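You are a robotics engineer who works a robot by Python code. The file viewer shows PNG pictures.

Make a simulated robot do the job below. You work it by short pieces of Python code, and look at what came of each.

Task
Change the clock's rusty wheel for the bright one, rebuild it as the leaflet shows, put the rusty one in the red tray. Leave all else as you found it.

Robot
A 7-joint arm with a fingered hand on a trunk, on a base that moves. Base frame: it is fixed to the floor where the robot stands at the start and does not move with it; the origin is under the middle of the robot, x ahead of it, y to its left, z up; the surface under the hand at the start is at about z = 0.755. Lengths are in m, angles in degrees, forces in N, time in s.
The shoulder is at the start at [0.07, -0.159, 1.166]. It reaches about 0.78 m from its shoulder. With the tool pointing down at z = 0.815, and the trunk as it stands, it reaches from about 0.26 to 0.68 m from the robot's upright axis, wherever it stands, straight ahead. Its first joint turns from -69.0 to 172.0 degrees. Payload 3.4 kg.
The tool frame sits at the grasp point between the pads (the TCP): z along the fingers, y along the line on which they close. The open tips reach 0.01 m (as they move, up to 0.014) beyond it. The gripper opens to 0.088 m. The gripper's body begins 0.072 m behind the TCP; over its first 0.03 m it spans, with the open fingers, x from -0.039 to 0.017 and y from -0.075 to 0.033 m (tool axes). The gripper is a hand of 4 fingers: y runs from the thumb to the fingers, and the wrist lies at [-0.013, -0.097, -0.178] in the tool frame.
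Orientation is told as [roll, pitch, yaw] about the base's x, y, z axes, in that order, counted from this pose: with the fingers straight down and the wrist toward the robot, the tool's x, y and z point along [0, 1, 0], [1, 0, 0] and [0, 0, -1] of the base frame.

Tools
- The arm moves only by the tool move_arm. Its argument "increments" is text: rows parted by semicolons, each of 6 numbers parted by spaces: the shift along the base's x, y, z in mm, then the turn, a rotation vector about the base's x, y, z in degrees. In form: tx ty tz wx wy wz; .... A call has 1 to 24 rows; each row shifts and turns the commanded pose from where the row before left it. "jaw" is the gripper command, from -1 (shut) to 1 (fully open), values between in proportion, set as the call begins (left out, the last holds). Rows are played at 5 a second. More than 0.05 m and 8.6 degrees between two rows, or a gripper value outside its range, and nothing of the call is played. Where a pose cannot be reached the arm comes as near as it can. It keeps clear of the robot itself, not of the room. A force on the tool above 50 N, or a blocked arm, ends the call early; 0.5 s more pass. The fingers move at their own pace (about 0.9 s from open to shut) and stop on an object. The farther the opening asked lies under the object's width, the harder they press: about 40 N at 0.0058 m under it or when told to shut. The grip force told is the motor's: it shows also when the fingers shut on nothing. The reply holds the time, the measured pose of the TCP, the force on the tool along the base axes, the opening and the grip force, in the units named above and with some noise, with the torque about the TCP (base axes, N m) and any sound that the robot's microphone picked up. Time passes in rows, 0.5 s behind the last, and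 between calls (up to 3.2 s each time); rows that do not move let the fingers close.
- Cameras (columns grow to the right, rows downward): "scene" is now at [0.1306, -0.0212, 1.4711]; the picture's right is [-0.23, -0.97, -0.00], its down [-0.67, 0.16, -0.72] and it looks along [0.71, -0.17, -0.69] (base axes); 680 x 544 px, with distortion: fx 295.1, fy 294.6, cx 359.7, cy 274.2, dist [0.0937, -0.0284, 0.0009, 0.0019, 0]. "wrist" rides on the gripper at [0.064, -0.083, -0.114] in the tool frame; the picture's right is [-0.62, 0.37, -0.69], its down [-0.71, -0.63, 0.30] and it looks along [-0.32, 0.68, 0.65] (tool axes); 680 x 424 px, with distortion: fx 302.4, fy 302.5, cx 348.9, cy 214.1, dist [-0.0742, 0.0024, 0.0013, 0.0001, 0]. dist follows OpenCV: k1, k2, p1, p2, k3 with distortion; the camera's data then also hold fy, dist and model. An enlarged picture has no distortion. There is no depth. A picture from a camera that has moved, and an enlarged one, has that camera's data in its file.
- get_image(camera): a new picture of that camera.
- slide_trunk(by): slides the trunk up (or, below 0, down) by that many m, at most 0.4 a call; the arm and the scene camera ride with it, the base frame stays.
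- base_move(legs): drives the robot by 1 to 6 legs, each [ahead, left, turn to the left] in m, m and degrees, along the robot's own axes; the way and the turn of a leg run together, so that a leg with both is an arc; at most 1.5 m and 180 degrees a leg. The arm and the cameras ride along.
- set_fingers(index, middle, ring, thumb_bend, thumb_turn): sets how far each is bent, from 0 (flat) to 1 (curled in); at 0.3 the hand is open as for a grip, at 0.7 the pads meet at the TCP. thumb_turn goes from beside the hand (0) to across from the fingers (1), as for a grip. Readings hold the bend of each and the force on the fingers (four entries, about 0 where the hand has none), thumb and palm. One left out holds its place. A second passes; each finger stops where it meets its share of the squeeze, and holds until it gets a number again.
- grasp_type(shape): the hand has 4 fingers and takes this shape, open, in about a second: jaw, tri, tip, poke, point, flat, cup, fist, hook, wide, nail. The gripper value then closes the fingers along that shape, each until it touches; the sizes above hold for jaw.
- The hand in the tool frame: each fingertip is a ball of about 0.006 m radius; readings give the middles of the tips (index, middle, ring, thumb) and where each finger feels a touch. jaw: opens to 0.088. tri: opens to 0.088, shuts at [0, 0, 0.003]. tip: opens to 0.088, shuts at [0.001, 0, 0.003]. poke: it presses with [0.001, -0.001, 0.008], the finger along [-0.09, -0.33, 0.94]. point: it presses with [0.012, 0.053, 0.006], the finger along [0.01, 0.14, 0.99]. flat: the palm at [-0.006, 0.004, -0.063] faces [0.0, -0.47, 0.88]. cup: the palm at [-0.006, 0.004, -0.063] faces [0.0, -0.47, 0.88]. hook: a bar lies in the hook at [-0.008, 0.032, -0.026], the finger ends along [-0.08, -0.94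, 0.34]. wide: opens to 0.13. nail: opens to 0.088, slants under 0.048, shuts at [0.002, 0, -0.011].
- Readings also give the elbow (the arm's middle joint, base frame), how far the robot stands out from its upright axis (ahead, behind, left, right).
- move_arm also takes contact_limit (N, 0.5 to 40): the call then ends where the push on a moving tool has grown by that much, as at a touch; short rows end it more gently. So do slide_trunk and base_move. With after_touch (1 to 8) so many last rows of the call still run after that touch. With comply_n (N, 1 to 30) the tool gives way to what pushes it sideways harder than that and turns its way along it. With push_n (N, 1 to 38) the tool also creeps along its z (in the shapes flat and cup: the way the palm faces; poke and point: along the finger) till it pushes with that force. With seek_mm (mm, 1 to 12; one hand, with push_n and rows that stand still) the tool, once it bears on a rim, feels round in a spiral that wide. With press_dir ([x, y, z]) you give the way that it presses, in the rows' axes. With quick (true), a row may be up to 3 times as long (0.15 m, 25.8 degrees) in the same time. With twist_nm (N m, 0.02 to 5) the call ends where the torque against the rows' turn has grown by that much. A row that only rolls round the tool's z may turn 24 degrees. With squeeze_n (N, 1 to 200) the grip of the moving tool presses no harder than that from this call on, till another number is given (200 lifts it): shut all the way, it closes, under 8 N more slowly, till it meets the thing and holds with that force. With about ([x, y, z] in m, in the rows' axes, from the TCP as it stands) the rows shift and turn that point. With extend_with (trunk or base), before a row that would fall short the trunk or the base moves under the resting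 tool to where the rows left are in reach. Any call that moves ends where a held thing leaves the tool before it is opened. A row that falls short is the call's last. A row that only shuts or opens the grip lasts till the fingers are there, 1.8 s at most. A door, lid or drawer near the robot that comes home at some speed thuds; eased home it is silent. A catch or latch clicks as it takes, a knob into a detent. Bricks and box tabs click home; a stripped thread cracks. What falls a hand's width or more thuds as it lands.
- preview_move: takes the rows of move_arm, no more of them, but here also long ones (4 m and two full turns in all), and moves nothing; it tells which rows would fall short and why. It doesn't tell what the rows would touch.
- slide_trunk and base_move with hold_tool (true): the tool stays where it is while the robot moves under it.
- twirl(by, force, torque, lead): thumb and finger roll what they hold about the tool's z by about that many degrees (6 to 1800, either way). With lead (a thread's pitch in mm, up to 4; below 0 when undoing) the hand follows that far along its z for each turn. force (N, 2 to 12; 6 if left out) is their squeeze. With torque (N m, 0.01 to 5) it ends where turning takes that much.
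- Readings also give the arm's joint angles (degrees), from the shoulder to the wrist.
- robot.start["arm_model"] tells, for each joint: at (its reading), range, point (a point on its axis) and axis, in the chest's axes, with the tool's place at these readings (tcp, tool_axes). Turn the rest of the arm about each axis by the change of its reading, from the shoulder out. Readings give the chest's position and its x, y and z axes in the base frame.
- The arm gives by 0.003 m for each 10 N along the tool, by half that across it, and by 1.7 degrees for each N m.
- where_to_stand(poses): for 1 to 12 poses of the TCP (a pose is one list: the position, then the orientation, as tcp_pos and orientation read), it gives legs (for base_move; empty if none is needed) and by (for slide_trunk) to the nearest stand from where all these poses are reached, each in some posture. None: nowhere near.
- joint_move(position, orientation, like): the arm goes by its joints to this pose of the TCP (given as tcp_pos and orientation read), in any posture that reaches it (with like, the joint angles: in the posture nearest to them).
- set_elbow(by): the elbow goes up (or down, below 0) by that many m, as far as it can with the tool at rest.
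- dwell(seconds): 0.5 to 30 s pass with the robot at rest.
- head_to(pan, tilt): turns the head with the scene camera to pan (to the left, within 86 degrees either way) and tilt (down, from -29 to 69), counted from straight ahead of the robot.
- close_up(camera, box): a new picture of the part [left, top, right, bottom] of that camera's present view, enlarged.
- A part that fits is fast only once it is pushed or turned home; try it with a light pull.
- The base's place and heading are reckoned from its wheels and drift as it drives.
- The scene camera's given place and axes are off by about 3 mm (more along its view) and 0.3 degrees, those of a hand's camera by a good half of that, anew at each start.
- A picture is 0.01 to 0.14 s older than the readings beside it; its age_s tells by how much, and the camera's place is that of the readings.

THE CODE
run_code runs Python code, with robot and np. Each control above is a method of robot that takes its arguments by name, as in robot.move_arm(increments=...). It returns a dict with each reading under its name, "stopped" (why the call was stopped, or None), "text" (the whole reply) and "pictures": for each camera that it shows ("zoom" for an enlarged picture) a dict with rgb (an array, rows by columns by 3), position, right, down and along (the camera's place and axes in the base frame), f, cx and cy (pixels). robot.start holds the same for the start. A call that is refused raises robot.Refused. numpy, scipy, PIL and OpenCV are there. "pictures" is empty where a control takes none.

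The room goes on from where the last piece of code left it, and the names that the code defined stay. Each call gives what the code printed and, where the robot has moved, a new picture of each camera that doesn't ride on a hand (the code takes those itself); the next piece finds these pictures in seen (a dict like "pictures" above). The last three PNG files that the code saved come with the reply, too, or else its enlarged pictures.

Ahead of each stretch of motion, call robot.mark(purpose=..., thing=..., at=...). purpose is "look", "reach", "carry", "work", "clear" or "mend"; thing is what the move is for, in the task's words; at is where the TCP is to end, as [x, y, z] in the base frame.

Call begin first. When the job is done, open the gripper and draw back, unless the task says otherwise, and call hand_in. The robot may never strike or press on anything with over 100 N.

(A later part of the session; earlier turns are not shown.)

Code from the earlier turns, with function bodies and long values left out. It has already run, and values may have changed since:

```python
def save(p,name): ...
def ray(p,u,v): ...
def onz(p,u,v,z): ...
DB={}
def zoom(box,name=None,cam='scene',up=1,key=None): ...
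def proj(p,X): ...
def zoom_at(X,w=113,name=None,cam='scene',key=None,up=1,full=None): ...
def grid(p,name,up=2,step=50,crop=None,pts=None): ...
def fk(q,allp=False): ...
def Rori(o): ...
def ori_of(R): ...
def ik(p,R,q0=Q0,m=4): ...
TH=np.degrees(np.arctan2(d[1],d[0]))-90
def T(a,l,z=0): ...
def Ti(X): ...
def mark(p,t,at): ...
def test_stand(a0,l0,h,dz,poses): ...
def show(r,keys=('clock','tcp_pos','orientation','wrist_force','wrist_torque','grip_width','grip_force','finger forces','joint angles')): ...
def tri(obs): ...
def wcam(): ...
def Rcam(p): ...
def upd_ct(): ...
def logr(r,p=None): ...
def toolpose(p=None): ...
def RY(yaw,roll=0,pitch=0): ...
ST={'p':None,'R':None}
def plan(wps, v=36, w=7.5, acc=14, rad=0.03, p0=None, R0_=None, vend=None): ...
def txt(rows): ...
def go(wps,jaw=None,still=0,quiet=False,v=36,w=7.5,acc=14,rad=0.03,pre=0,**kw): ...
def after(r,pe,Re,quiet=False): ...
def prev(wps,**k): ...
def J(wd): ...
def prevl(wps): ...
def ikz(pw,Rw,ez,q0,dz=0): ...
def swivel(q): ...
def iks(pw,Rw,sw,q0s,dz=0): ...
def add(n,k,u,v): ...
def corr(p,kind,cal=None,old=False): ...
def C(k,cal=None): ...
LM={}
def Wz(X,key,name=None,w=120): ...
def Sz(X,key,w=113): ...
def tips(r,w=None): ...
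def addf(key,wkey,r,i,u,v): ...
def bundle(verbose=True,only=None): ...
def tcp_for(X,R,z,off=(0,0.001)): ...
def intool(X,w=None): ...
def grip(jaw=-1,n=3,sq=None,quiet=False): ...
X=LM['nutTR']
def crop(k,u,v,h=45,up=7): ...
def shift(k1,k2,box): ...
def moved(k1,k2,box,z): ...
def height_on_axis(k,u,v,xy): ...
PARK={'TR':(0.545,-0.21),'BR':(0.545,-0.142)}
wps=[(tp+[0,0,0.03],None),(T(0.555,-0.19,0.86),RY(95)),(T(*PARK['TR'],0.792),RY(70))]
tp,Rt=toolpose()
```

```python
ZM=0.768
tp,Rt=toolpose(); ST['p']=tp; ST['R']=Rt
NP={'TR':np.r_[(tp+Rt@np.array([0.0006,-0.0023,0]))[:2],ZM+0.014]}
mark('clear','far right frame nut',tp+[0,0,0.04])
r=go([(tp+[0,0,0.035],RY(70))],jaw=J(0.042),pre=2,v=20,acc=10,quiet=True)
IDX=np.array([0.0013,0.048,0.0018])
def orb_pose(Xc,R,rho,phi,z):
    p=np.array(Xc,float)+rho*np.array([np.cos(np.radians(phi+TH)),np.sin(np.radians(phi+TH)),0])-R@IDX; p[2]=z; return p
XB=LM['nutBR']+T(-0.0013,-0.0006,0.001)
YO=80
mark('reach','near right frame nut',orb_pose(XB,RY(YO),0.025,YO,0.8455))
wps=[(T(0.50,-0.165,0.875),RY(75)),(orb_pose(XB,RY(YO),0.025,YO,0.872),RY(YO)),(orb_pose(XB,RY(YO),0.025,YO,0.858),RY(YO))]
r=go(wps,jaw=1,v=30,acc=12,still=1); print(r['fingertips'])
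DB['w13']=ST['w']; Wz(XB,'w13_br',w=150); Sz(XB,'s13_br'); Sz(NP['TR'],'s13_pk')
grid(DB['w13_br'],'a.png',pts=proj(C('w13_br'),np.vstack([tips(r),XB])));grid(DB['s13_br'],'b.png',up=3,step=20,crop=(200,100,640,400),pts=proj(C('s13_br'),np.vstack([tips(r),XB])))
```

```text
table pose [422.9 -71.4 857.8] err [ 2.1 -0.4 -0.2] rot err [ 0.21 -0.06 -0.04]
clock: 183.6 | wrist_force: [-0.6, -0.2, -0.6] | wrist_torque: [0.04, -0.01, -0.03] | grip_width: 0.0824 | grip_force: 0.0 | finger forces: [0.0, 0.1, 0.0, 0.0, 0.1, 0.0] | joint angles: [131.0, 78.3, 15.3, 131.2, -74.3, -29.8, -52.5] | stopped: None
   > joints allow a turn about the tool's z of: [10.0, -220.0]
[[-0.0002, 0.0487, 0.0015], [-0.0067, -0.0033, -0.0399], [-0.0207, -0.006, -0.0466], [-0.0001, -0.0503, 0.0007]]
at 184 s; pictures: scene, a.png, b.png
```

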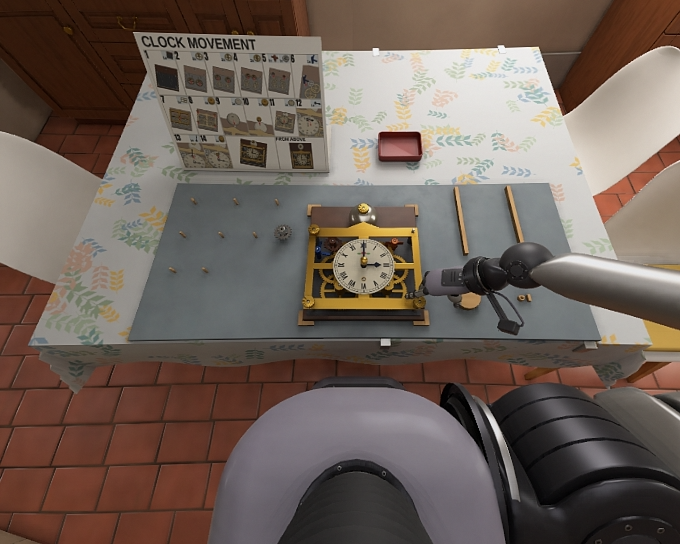

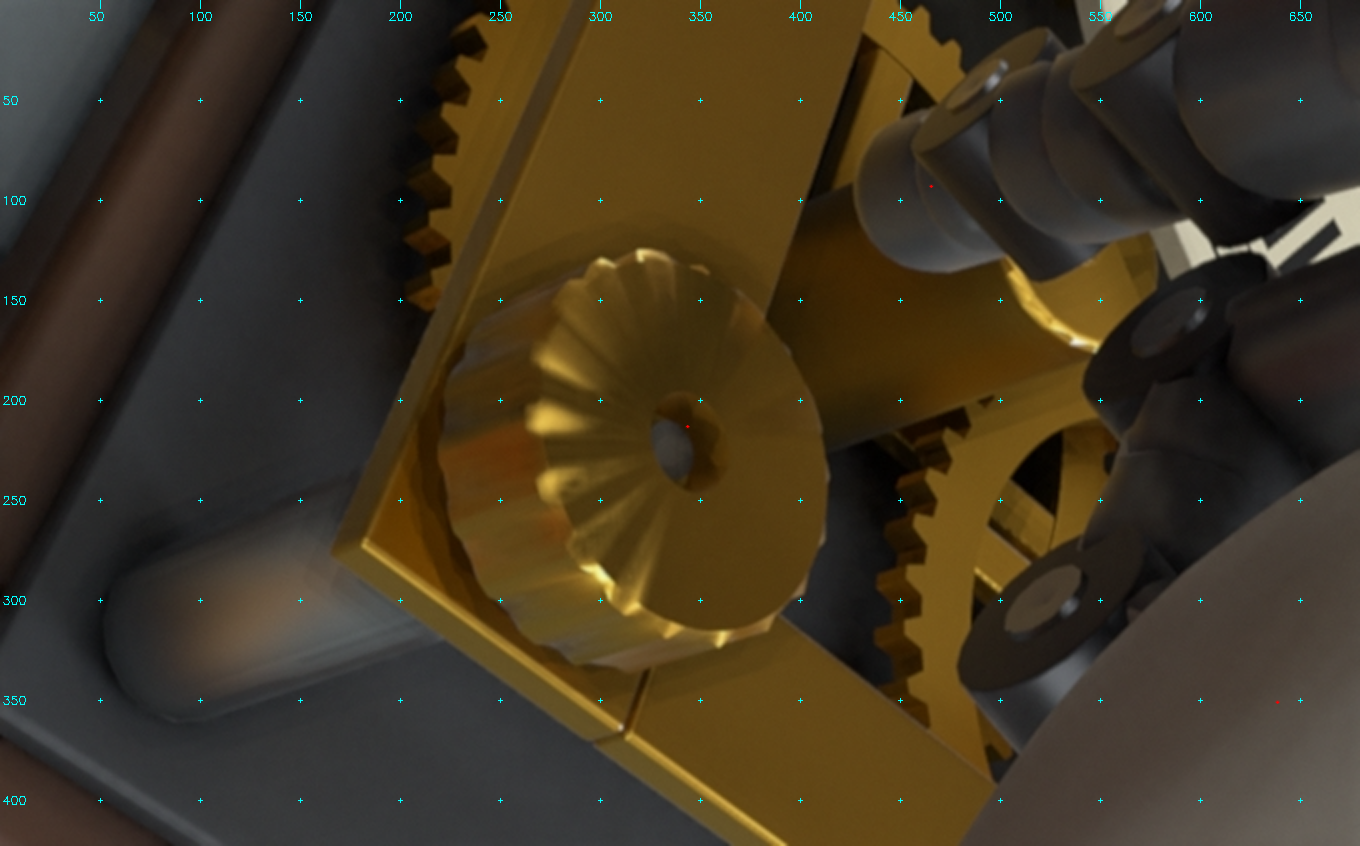

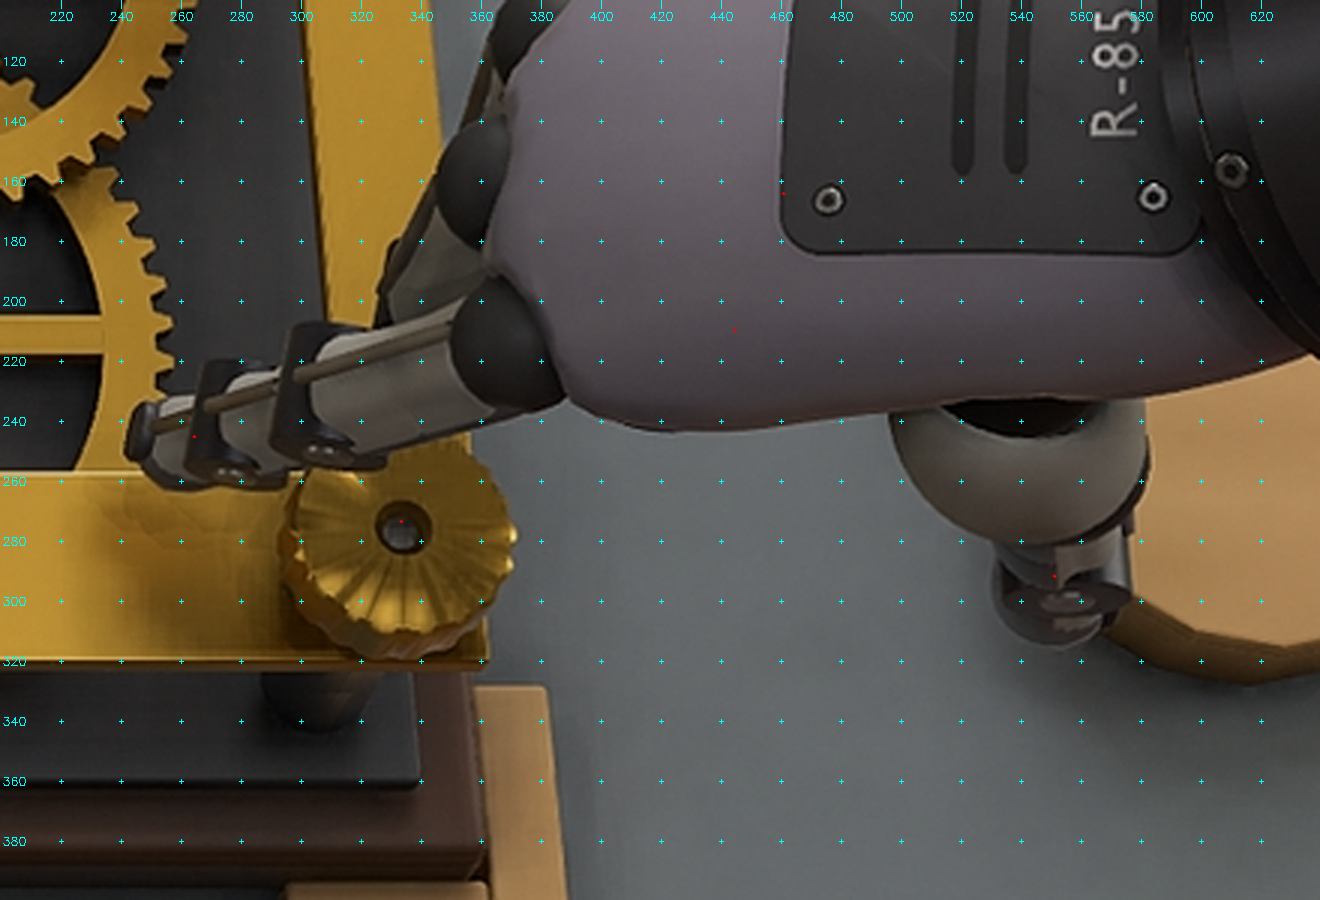

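```python
XB,e=tri([(C('w13_br'),344,220.5),(C('s13_br'),334,275)]); print(Ti(XB)*1000,e)
OJ=0.072; IDX=np.array([0.0003,0.0425,0.002])
def rows_to(P_,p0=None):
    p0=ST['p'] if p0 is None else p0
    D=np.diff(np.vstack([p0,P_]),axis=0)*1000; return np.c_[D,np.zeros((len(D),3))]
def orbit_pts(Xc,R,phi0,n,sgn,z0,rho,step=30,rin=None,lead=0.0014):
    out=[]
    for k in range(1,n+1):
        rr=rho if rin is None else rho+(rin-rho)*max(0,1-k/2.0)
        out.append(orb_pose(Xc,R,rr,phi0+sgn*step*k,z0+sgn*lead*step*k/360))
    return np.array(out)
tp,Rt=toolpose(); ST['p']=tp; ST['R']=RY(YO)
Z0=XB[2]-0.0035
P1=[orb_pose(XB,RY(YO),0.024,YO,z) for z in (Z0+0.008,Z0+0.003,Z0)]
P2=orbit_pts(XB,RY(YO),YO,18,+1,Z0,0.0178,rin=0.024)
PP=np.vstack([P1,P2,P2[-1],P2[-1]])
mark('work','near right frame nut',PP[-1])
r=robot.move_arm(increments=txt(rows_to(PP)),jaw=J(OJ)); after(r,PP[-1],RY(YO)); print(r['fingertips'])
DB['w14']=ST['w']; Wz(XB,'w14_br',w=150); Sz(XB,'s14_br')
grid(DB['w14_br'],'a.png',up=1.5,pts=proj(C('w14_br'),np.vstack([tips(r),XB])));grid(DB['s14_br'],'b.png',up=3,step=20,crop=(200,100,640,400),pts=proj(C('s14_br'),np.vstack([tips(r),XB])))
```

```text
[423.65781347 -48.57049151 849.11870098] [np.float64(0.59), np.float64(0.59)]
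table pose [ 411.9 -108.1  846.3] err [-1.6 -0.1 -1.4] rot err [ 0.43 -0.06  0.06]
clock: 188.4 | wrist_force: [-0.5, 0.5, -0.6] | wrist_torque: [0.01, -0.02, 0.01] | grip_width: 0.0751 | grip_force: 0.1 | finger forces: [0.1, 0.0, 0.0, 0.0, 0.0, 0.1] | joint angles: [153.8, 76.7, -12.3, 128.6, -59.9, -28.1, -71.3] | stopped: None
   > mean force: [0.08, 0.12, 0.05]
   > joints allow a turn about the tool's z of: [40.0, -210.0]
[[0.0002, 0.0422, 0.0049], [-0.0067, -0.0033, -0.0399], [-0.0207, -0.006, -0.0466], [-0.0008, -0.0425, 0.003]]
at 188 s; pictures: scene, a.png, b.png
```

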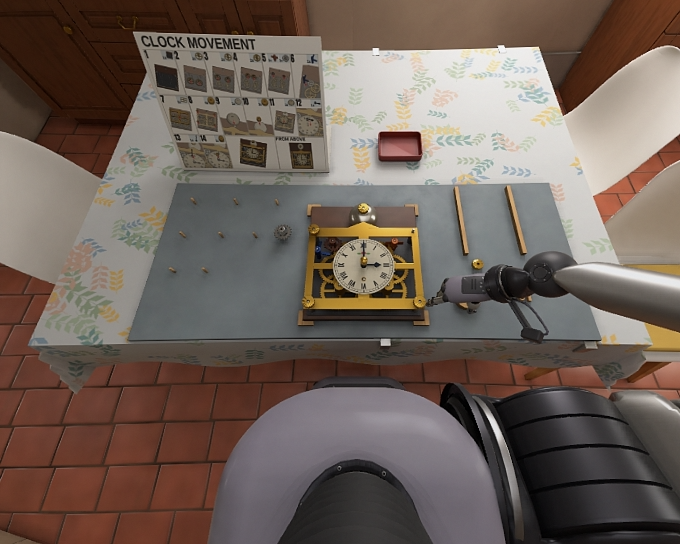

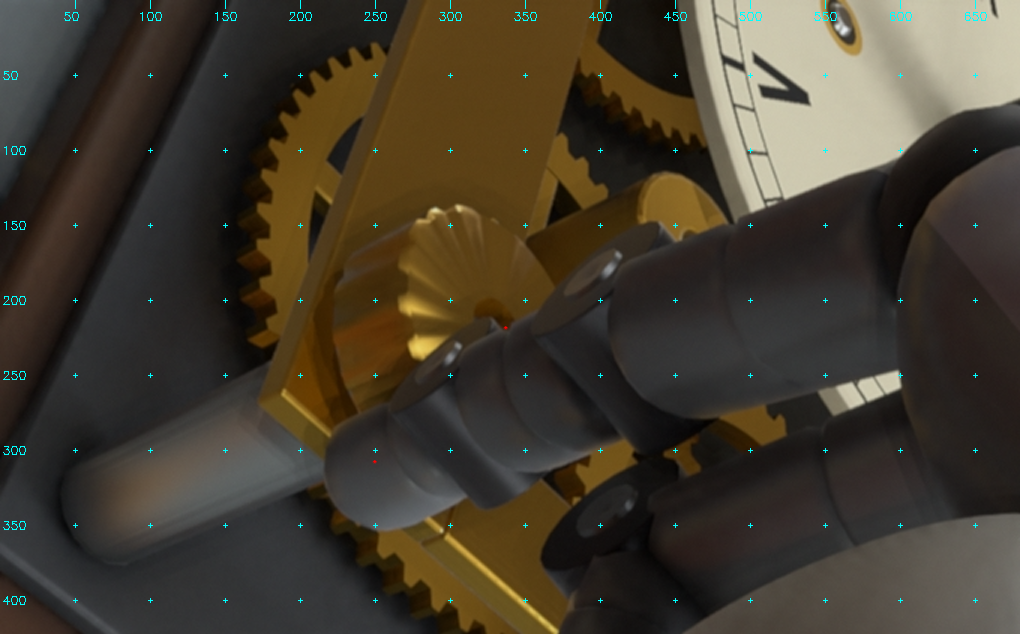

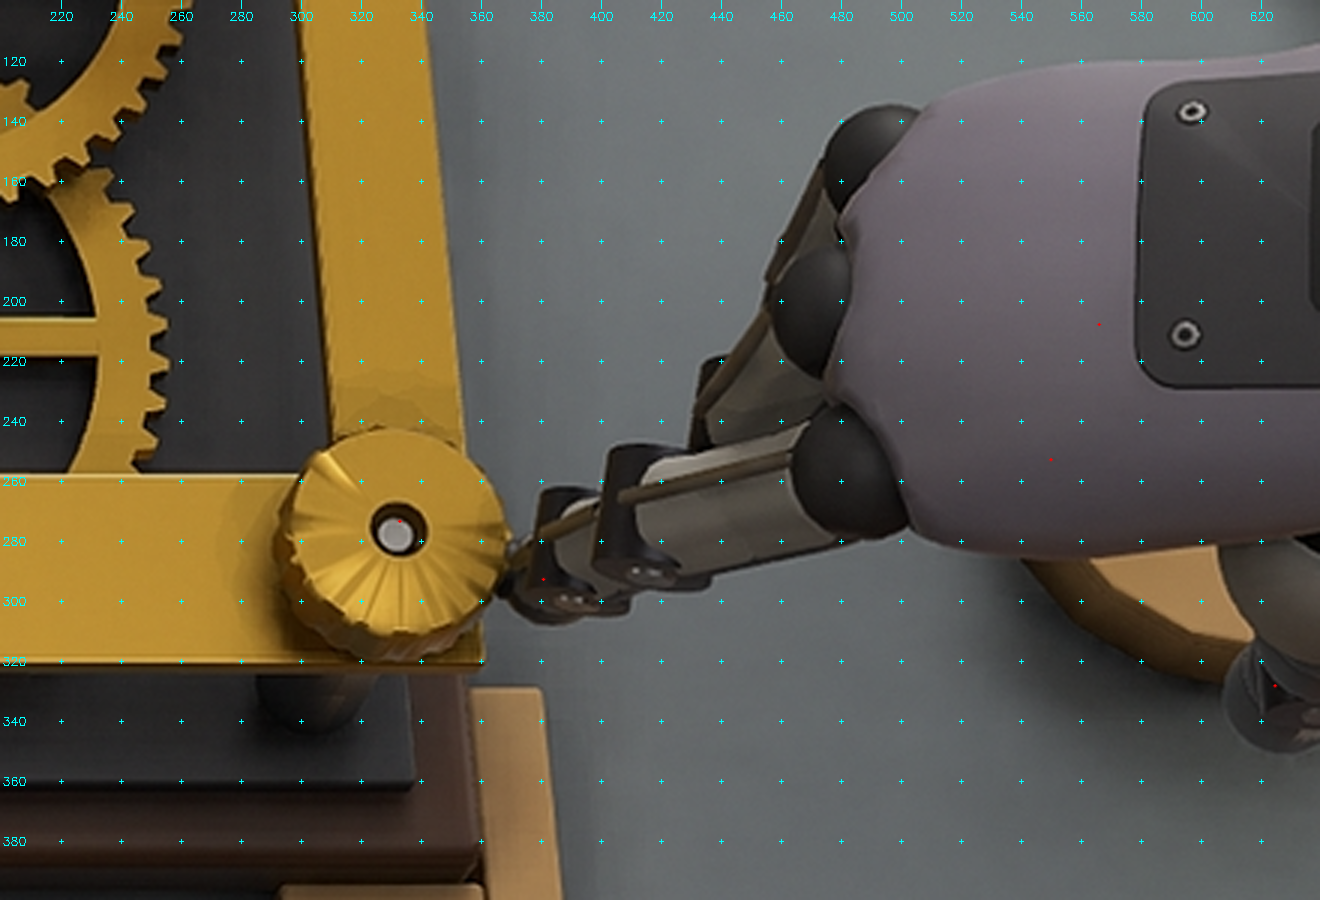

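```python
IDX=np.array([0.0002,0.0422,0.0049])
Z0=XB[2]-0.0003
P2=orbit_pts(XB,RY(YO),YO+180,21,+1,Z0,0.0147,step=540/21,rin=0.0178)
PP=np.vstack([P2,P2[-1],P2[-1]])
r=robot.move_arm(increments=txt(rows_to(PP))); after(r,PP[-1],RY(YO)); print(r['fingertips'])
DB['w15']=ST['w']; Wz(XB,'w15_br',w=150); Sz(XB,'s15_br')
grid(DB['w15_br'],'a.png',up=1.5,pts=proj(C('w15_br'),np.vstack([tips(r),XB])));grid(DB['s15_br'],'b.png',up=3,step=20,crop=(200,100,640,400),pts=proj(C('s15_br'),np.vstack([tips(r),XB])))
```

```text
table pose [417.4 -76.3 849.7] err [-1.6 -0.7 -1.2] rot err [ 0.28 -0.07 -0.24]
clock: 193.4 | wrist_force: [2.8, 2.5, 1.4] | wrist_torque: [0.05, -0.02, -0.1] | grip_width: 0.0698 | grip_force: 0.1 | finger forces: [3.2, 0.0, 0.0, 0.0, 0.0, 0.1] | joint angles: [135.1, 74.0, 7.3, 130.5, -68.4, -24.3, -58.3] | stopped: None
   > mean force: [1.75, 1.69, -0.05]
   > touch: [[0.0005, 0.0388, 0.0021], -, -, -]
   > joints allow a turn about the tool's z of: [10.0, -220.0]
[[0.0004, 0.0433, 0.0027], [-0.0067, -0.0033, -0.0399], [-0.0207, -0.006, -0.0466], [0.0, -0.0429, 0.0025]]
at 193 s; pictures: scene, a.png, b.png
```

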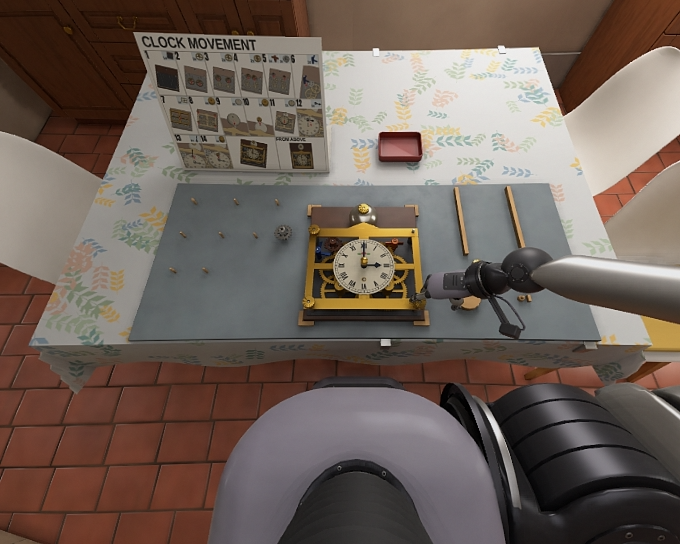

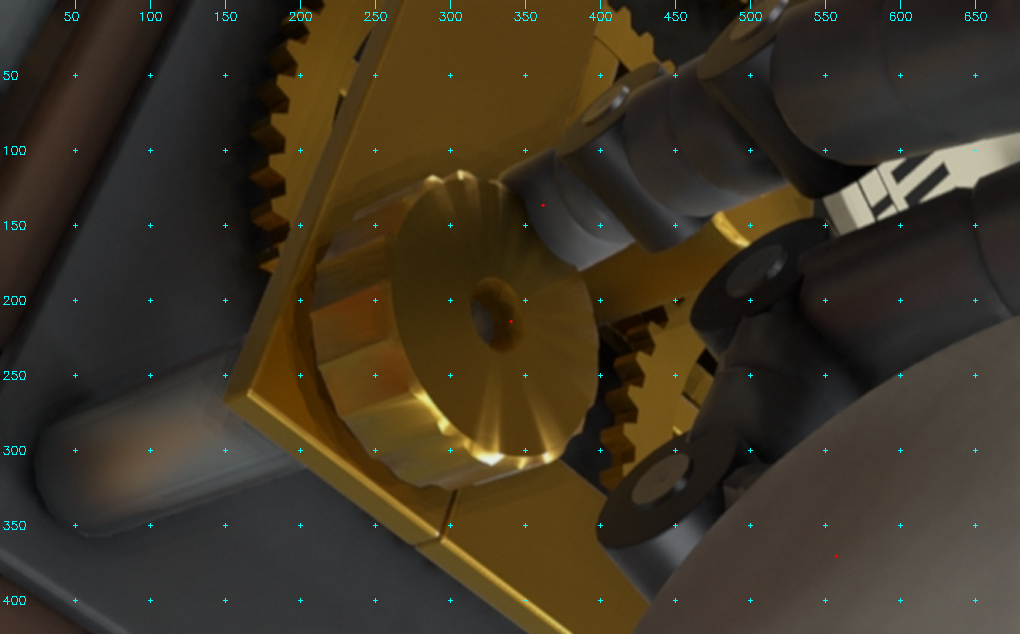

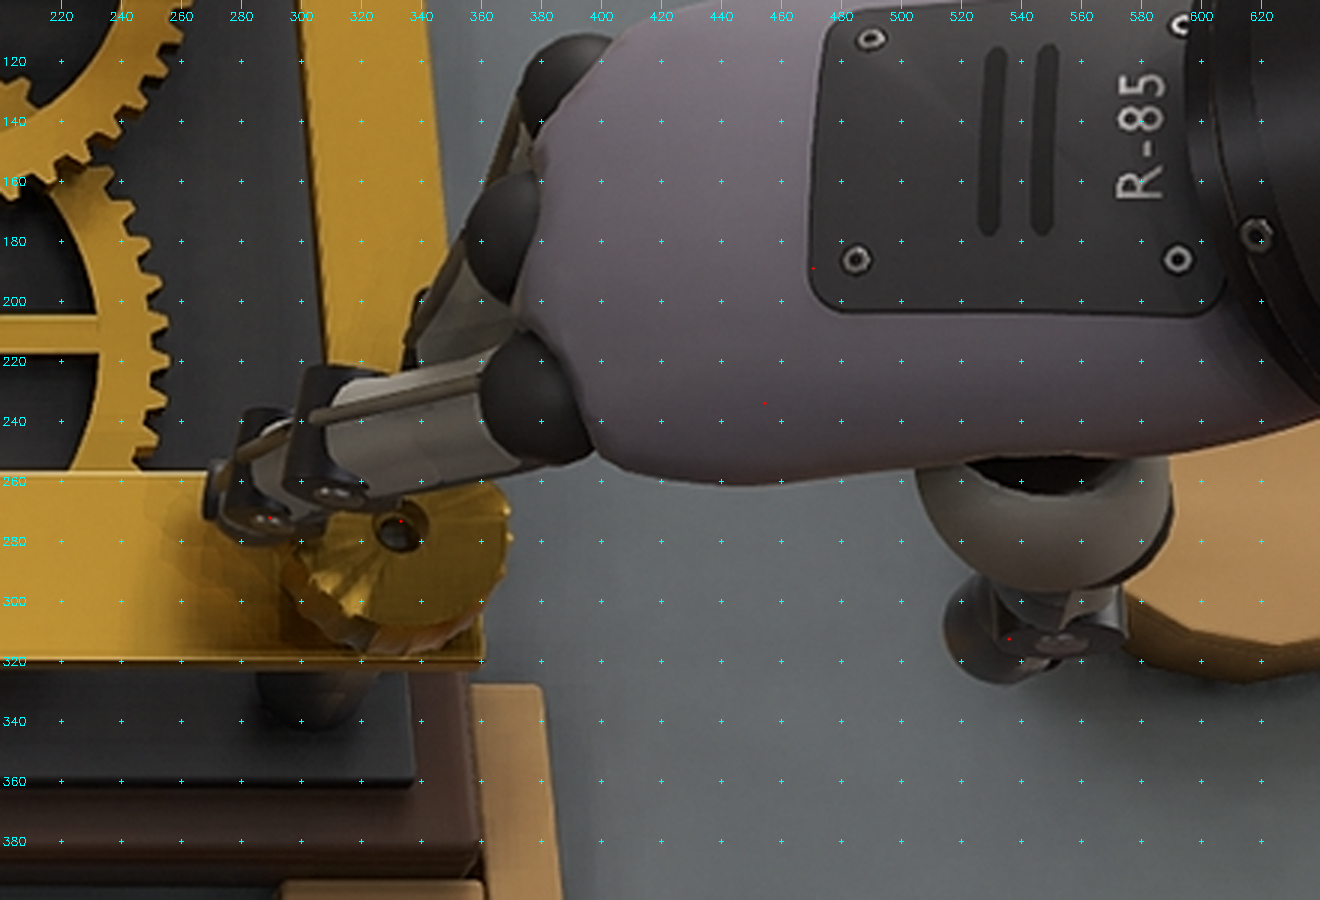

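```python
IDX=np.array([0.0003,0.0428,0.003])
Z0=XB[2]-0.0012
P2=orbit_pts(XB,RY(YO),YO,24,+1,Z0,0.0120,step=30,rin=0.0147,lead=0.0012)
PP=P2
r=robot.move_arm(increments=txt(rows_to(PP))); after(r,PP[-1],RY(YO)); print(r['fingertips'])
DB['w16']=ST['w']; Wz(XB,'w16_br',w=150); Sz(XB,'s16_br')
grid(DB['w16_br'],'a.png',up=1.5,pts=proj(C('w16_br'),np.vstack([tips(r),XB])));grid(DB['s16_br'],'b.png',up=3,step=20,crop=(200,100,640,400),pts=proj(C('s16_br'),np.vstack([tips(r),XB])))
```

```text
table pose [418.1 -78.3 849.3] err [-0.5  0.6 -1.1] rot err [ 0.34 -0.21 -0.17]
clock: 198.8 | wrist_force: [1.1, 3.6, 0.3] | wrist_torque: [0.03, 0.0, 0.0] | grip_width: 0.0705 | grip_force: 0.0 | finger forces: [3.5, 0.0, 0.1, 0.0, 0.1, 0.0] | joint angles: [139.3, 71.5, 2.6, 130.9, -63.3, -22.6, -62.1] | stopped: None
   > touch: [[-0.0002, 0.0431, 0.0005], -, -, -]
   > joints allow a turn about the tool's z of: [10.0, -220.0]
[[0.0006, 0.047, 0.0021], [-0.0067, -0.0033, -0.0399], [-0.0207, -0.006, -0.0466], [0.0, -0.0429, 0.0025]]
at 199 s; pictures: scene, a.png, b.png
```

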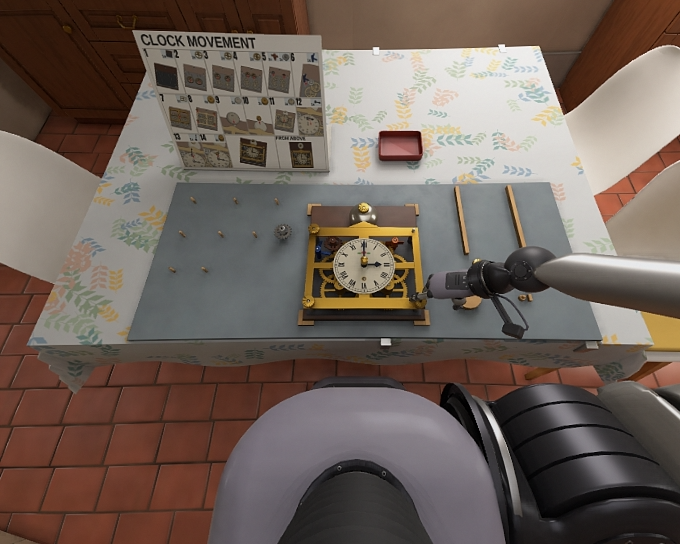

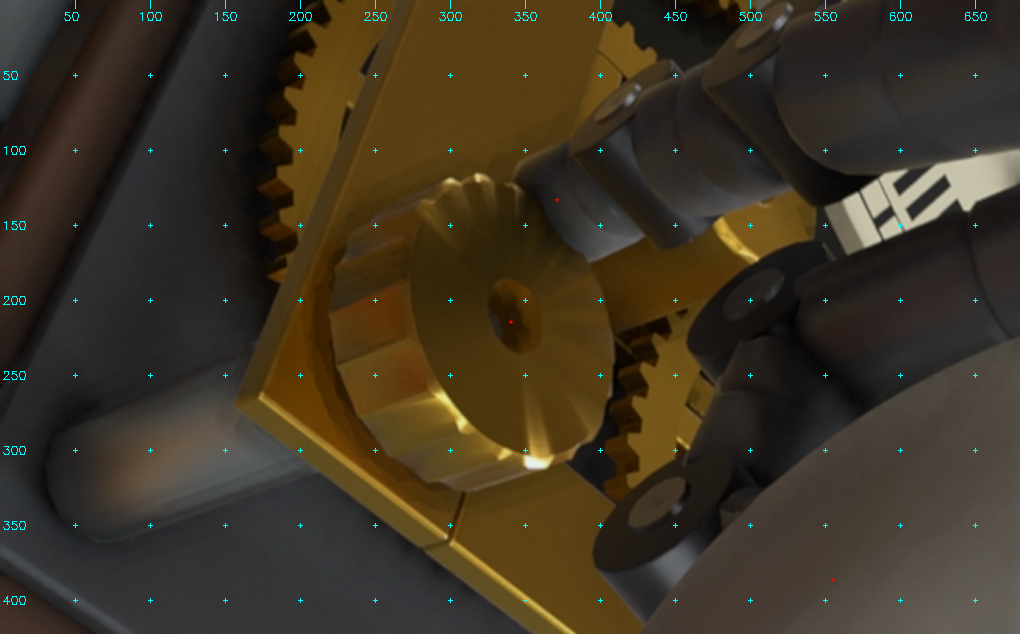

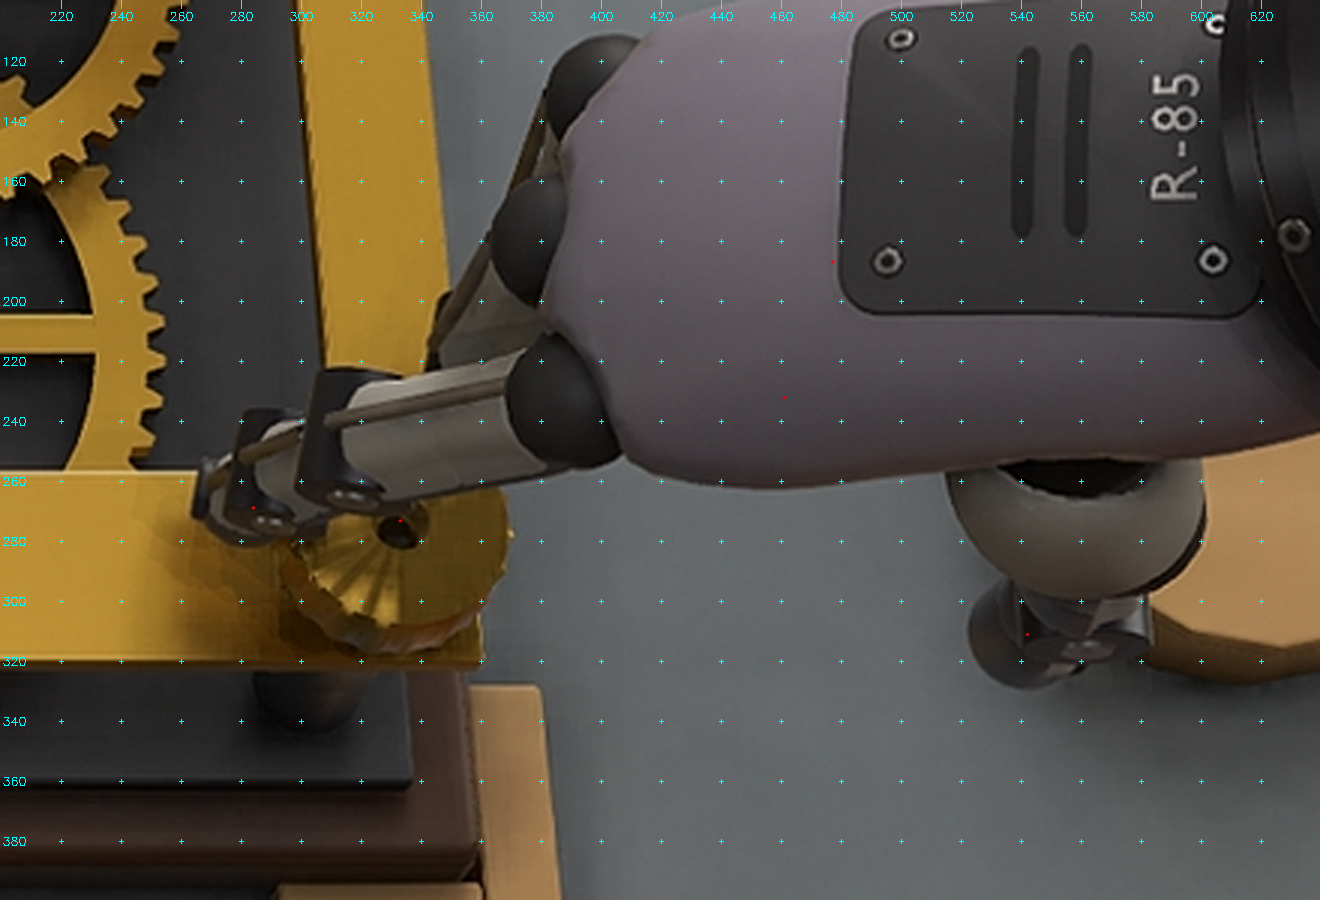

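```python
for z0 in (XB[2]+0.0008,XB[2]+0.0018):
    PP=orbit_pts(XB,RY(YO),YO,24,+1,z0,0.0120,step=30,lead=0.0005)
    r=robot.move_arm(increments=txt(rows_to(PP))); after(r,PP[-1],RY(YO)); print(r['fingertips'])
DB['w17']=ST['w']; Wz(XB,'w17_br',w=150); Sz(XB,'s17_br')
grid(DB['w17_br'],'a.png',up=1.5,pts=proj(C('w17_br'),np.vstack([tips(r),XB])));grid(DB['s17_br'],'b.png',up=3,step=20,crop=(200,100,640,400),pts=proj(C('s17_br'),np.vstack([tips(r),XB])))
```

```text
table pose [417.9 -77.7 849.3] err [-0.7  1.2 -1.6] rot err [ 0.36 -0.08 -0.13]
clock: 204.3 | wrist_force: [0.9, 5.5, -0.9] | wrist_torque: [-0.02, -0.01, 0.01] | grip_width: 0.0697 | grip_force: 0.1 | finger forces: [4.0, 0.0, 0.0, 0.0, 0.0, 0.1] | joint angles: [138.2, 72.6, 3.7, 130.7, -65.0, -23.3, -61.1] | stopped: None
   > touch: [[0.0001, 0.0421, -0.0027], -, -, -]
   > joints allow a turn about the tool's z of: [10.0, -220.0]
[[0.0006, 0.047, 0.0021], [-0.0067, -0.0033, -0.0399], [-0.0207, -0.006, -0.0466], [0.0, -0.0429, 0.0025]]
table pose [418.1 -77.8 849. ] err [-0.5  1.1 -2.9] rot err [ 0.35 -0.05 -0.12]
clock: 209.7 | wrist_force: [2.6, 4.1, 0.2] | wrist_torque: [-0.05, 0.01, -0.05] | grip_width: 0.0696 | grip_force: 0.0 | finger forces: [3.8, 0.0, 0.1, 0.1, 0.0, 0.0] | joint angles: [138.1, 73.1, 4.1, 130.7, -65.7, -23.9, -60.5] | stopped: None
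   > touch: [[0.0012, 0.0428, -0.0034], -, -, -]
   > joints allow a turn about the tool's z of: [10.0, -220.0]
[[0.0006, 0.047, 0.0021], [-0.0067, -0.0033, -0.0399], [-0.0207, -0.006, -0.0466], [0.0, -0.0429, 0.0025]]
at 210 s; pictures: scene, a.png, b.png
```

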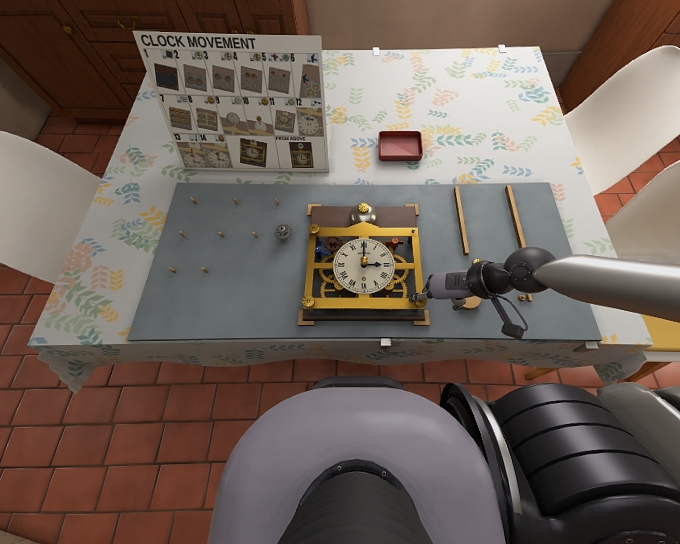

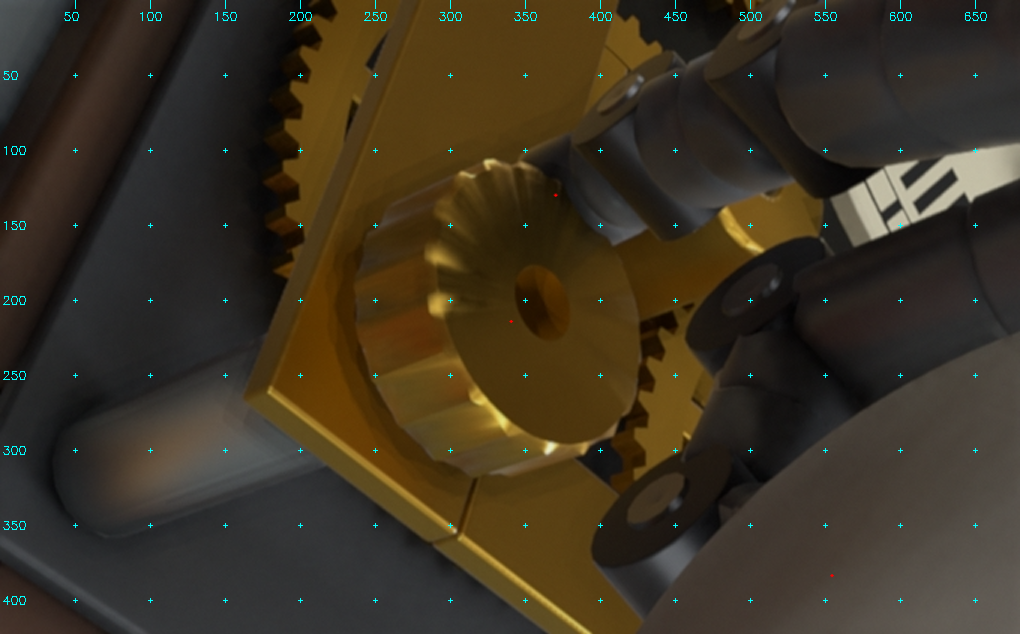

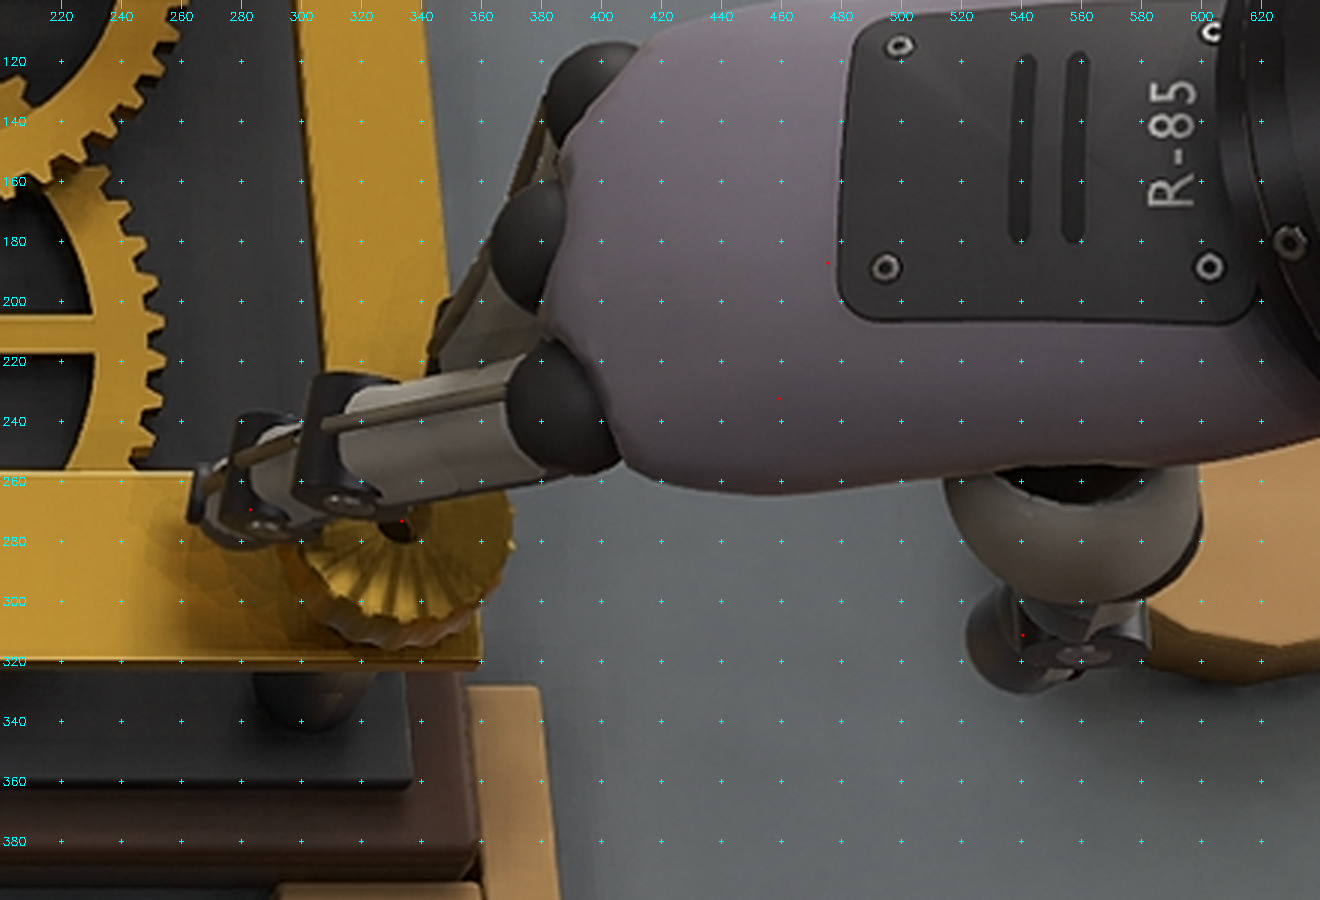

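```python
c0=onz(C('w13_br'),181.5,272,0.8353); n0=onz(C('w13_br'),344,220.5,0.8493); off=n0-c0; print(Ti(off)*1000)
for k,c,h in [('w15_br',(166.5,262),(330.5,209.5)),('w16_br',(174,265),(343.5,210)),('w17_br',(180,260),(361,201.5))]:
    cc=onz(C(k),*c,0.8353); print(k,height_on_axis(k,*h,cc+off),Ti(cc+off)*1000)
```

```text
[11.51524844 11.85426875 14.        ]
w15_br (np.float64(849.5659248047889), np.float64(0.0007157735215655216)) [421.62807703 -49.45918169 849.3       ]
w16_br (np.float64(850.8525089398939), np.float64(0.0915201336710267)) [422.74733075 -49.25261568 849.3       ]
w17_br (np.float64(852.941523751395), np.float64(0.03249519021021763)) [423.35527639 -48.05421968 849.3       ]
at 210 s; pictures: none, as the robot has not moved
```

```python
PP=orbit_pts(XB,RY(YO),YO,24,+1,XB[2]+0.0032,0.0118,step=30,lead=0.0005)
r=robot.move_arm(increments=txt(rows_to(PP))); after(r,PP[-1],RY(YO)); print(r['fingertips'])
DB['w18']=ST['w']; Wz(XB,'w18_br',w=150); Sz(XB,'s18_br')
grid(DB['w18_br'],'a.png',up=1.5,pts=proj(C('w18_br'),np.vstack([tips(r),XB])));grid(DB['s18_br'],'b.png',up=3,step=20,crop=(200,100,640,400),pts=proj(C('s18_br'),np.vstack([tips(r),XB])))
```

```text
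table pose [417.2 -78.2 848.4] err [-1.4  1.  -4.9] rot err [ 0.38 -0.07 -0.1 ]
clock: 215.2 | wrist_force: [1.8, 4.1, 1.0] | wrist_torque: [0.07, -0.02, 0.01] | grip_width: 0.0702 | grip_force: 0.0 | finger forces: [3.1, 0.0, 0.1, 0.0, 0.0, 0.1] | joint angles: [137.7, 75.1, 5.4, 130.7, -68.1, -25.7, -58.9] | stopped: None
   > touch: [[0.0, 0.0424, 0.0026], -, -, -]
   > joints allow a turn about the tool's z of: [10.0, -220.0]
[[0.0022, 0.0461, 0.0021], [-0.0067, -0.0033, -0.0399], [-0.0207, -0.006, -0.0466], [0.0, -0.0429, 0.0025]]
at 216 s; pictures: scene, a.png, b.png
```

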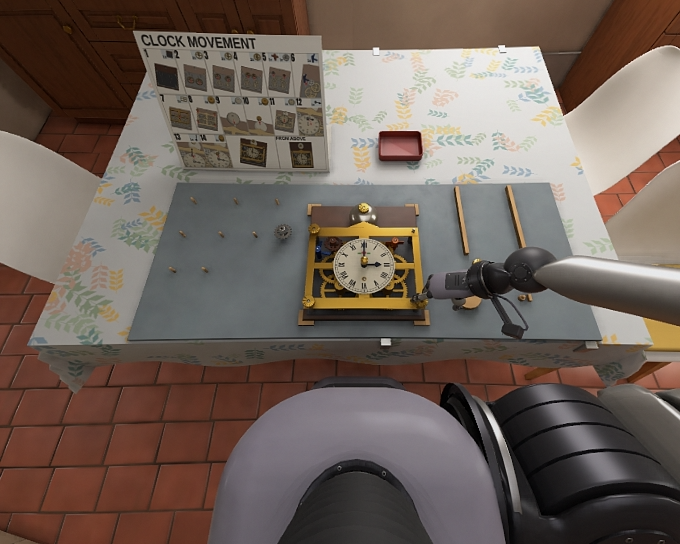

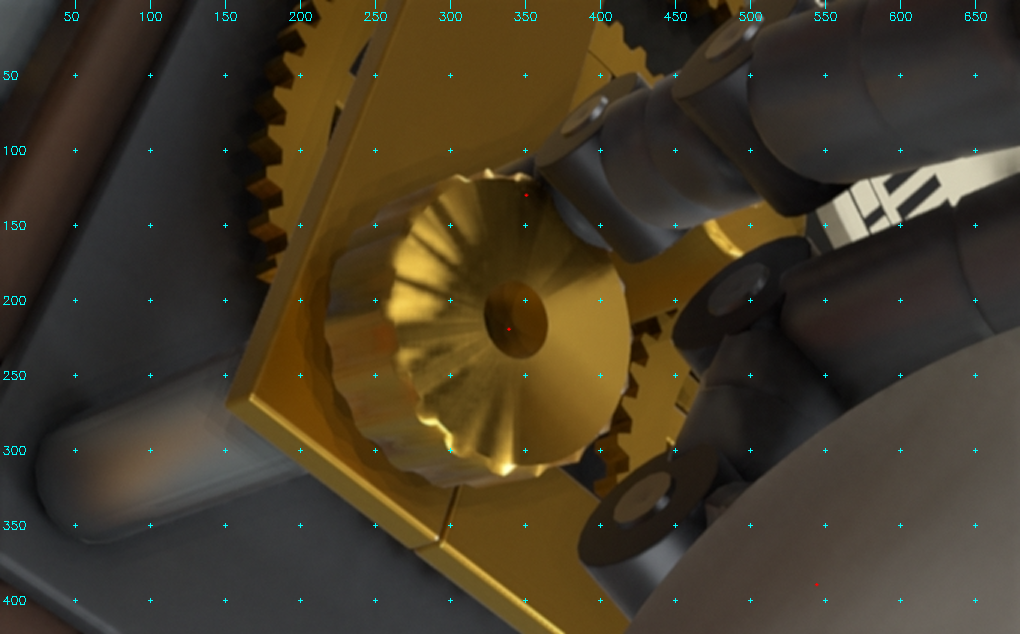

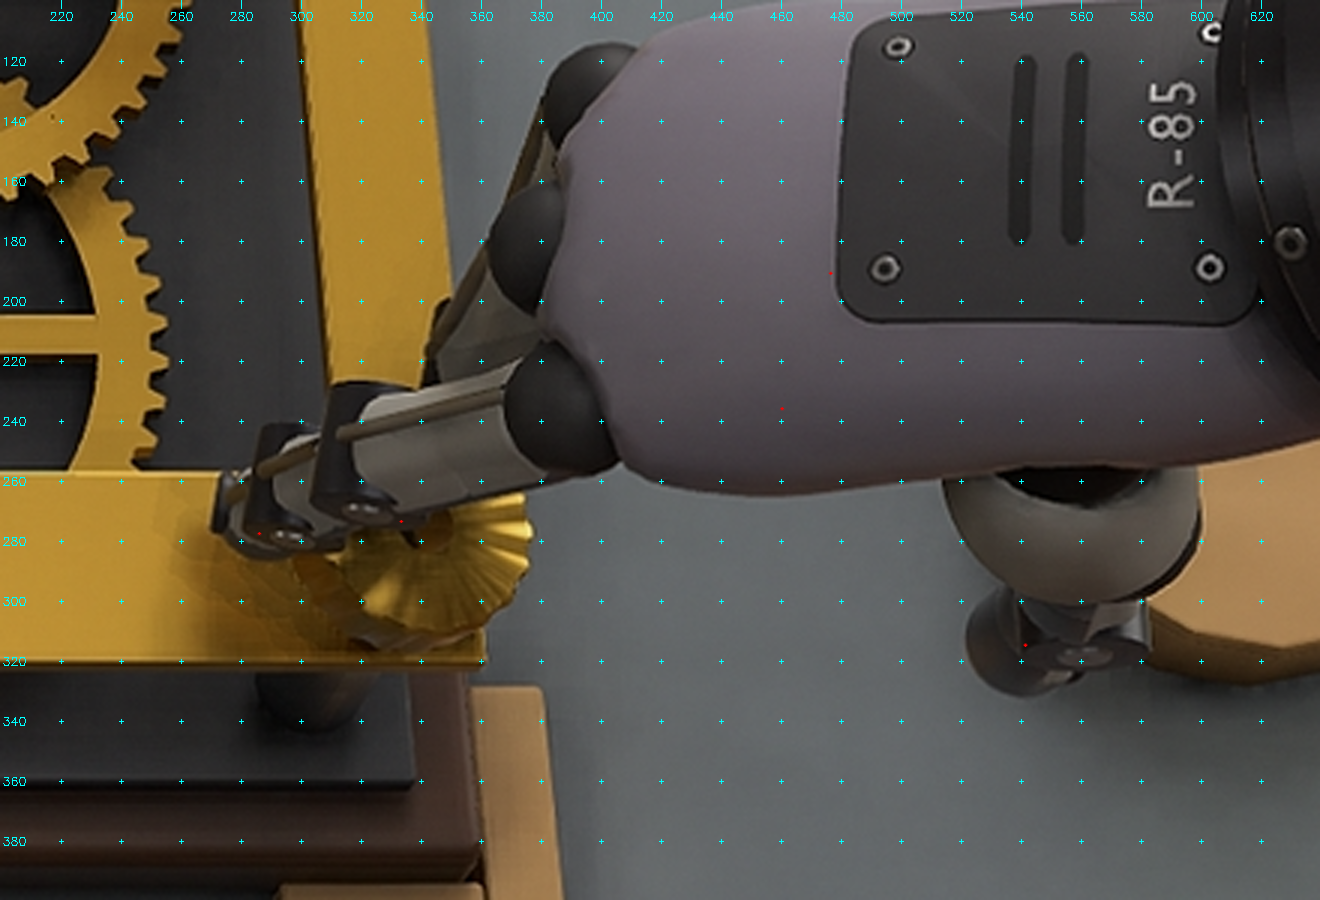

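```python
def rebase(R=None):
    tp,Rt=toolpose(); ST['p']=tp; ST['R']=Rt if R is None else R; return tp,Rt
rebase(RY(YO))
XB=T(0.4230,-0.0487,0.8493)
mark('reach','near right frame nut',tcp_for(XB,RY(YO),0.850,(0.0003,-0.0008)))
r=go([(tcp_for(XB,RY(YO),0.850,(0.0003,-0.0008)),None)],jaw=J(0.040),v=10,acc=8,still=1); print(r['fingertips'],intool(XB))
DB['w19']=ST['w']; Wz(XB,'w19_br',w=150); Sz(XB,'s19_br')
grid(DB['w19_br'],'a.png',up=1.5,pts=proj(C('w19_br'),np.vstack([tips(r),XB])));grid(DB['s19_br'],'b.png',up=3,step=20,crop=(200,100,640,400),pts=proj(C('s19_br'),np.vstack([tips(r),XB])))
```

```text
table pose [424.7 -49.5 849.3] err [ 1.2 -1.6 -0.7] rot err [ 0.35 -0.06 -0.16]
clock: 217.5 | wrist_force: [0.1, -0.4, 0.2] | wrist_torque: [-0.02, 0.01, -0.04] | grip_width: 0.0391 | grip_force: 0.1 | finger forces: [0.0, 0.1, 0.1, 0.0, 0.1, 0.0] | joint angles: [127.5, 64.9, 13.9, 131.2, -68.7, -17.1, -51.5] | stopped: None
   > joints allow a turn about the tool's z of: [40.0, -230.0]
[[0.0003, 0.0257, 0.0031], [-0.0072, -0.0033, -0.0395], [-0.0212, -0.0052, -0.0455], [-0.0007, -0.0267, 0.0025]] [1.78 0.54 0.03]
at 217 s; pictures: scene, a.png, b.png
```

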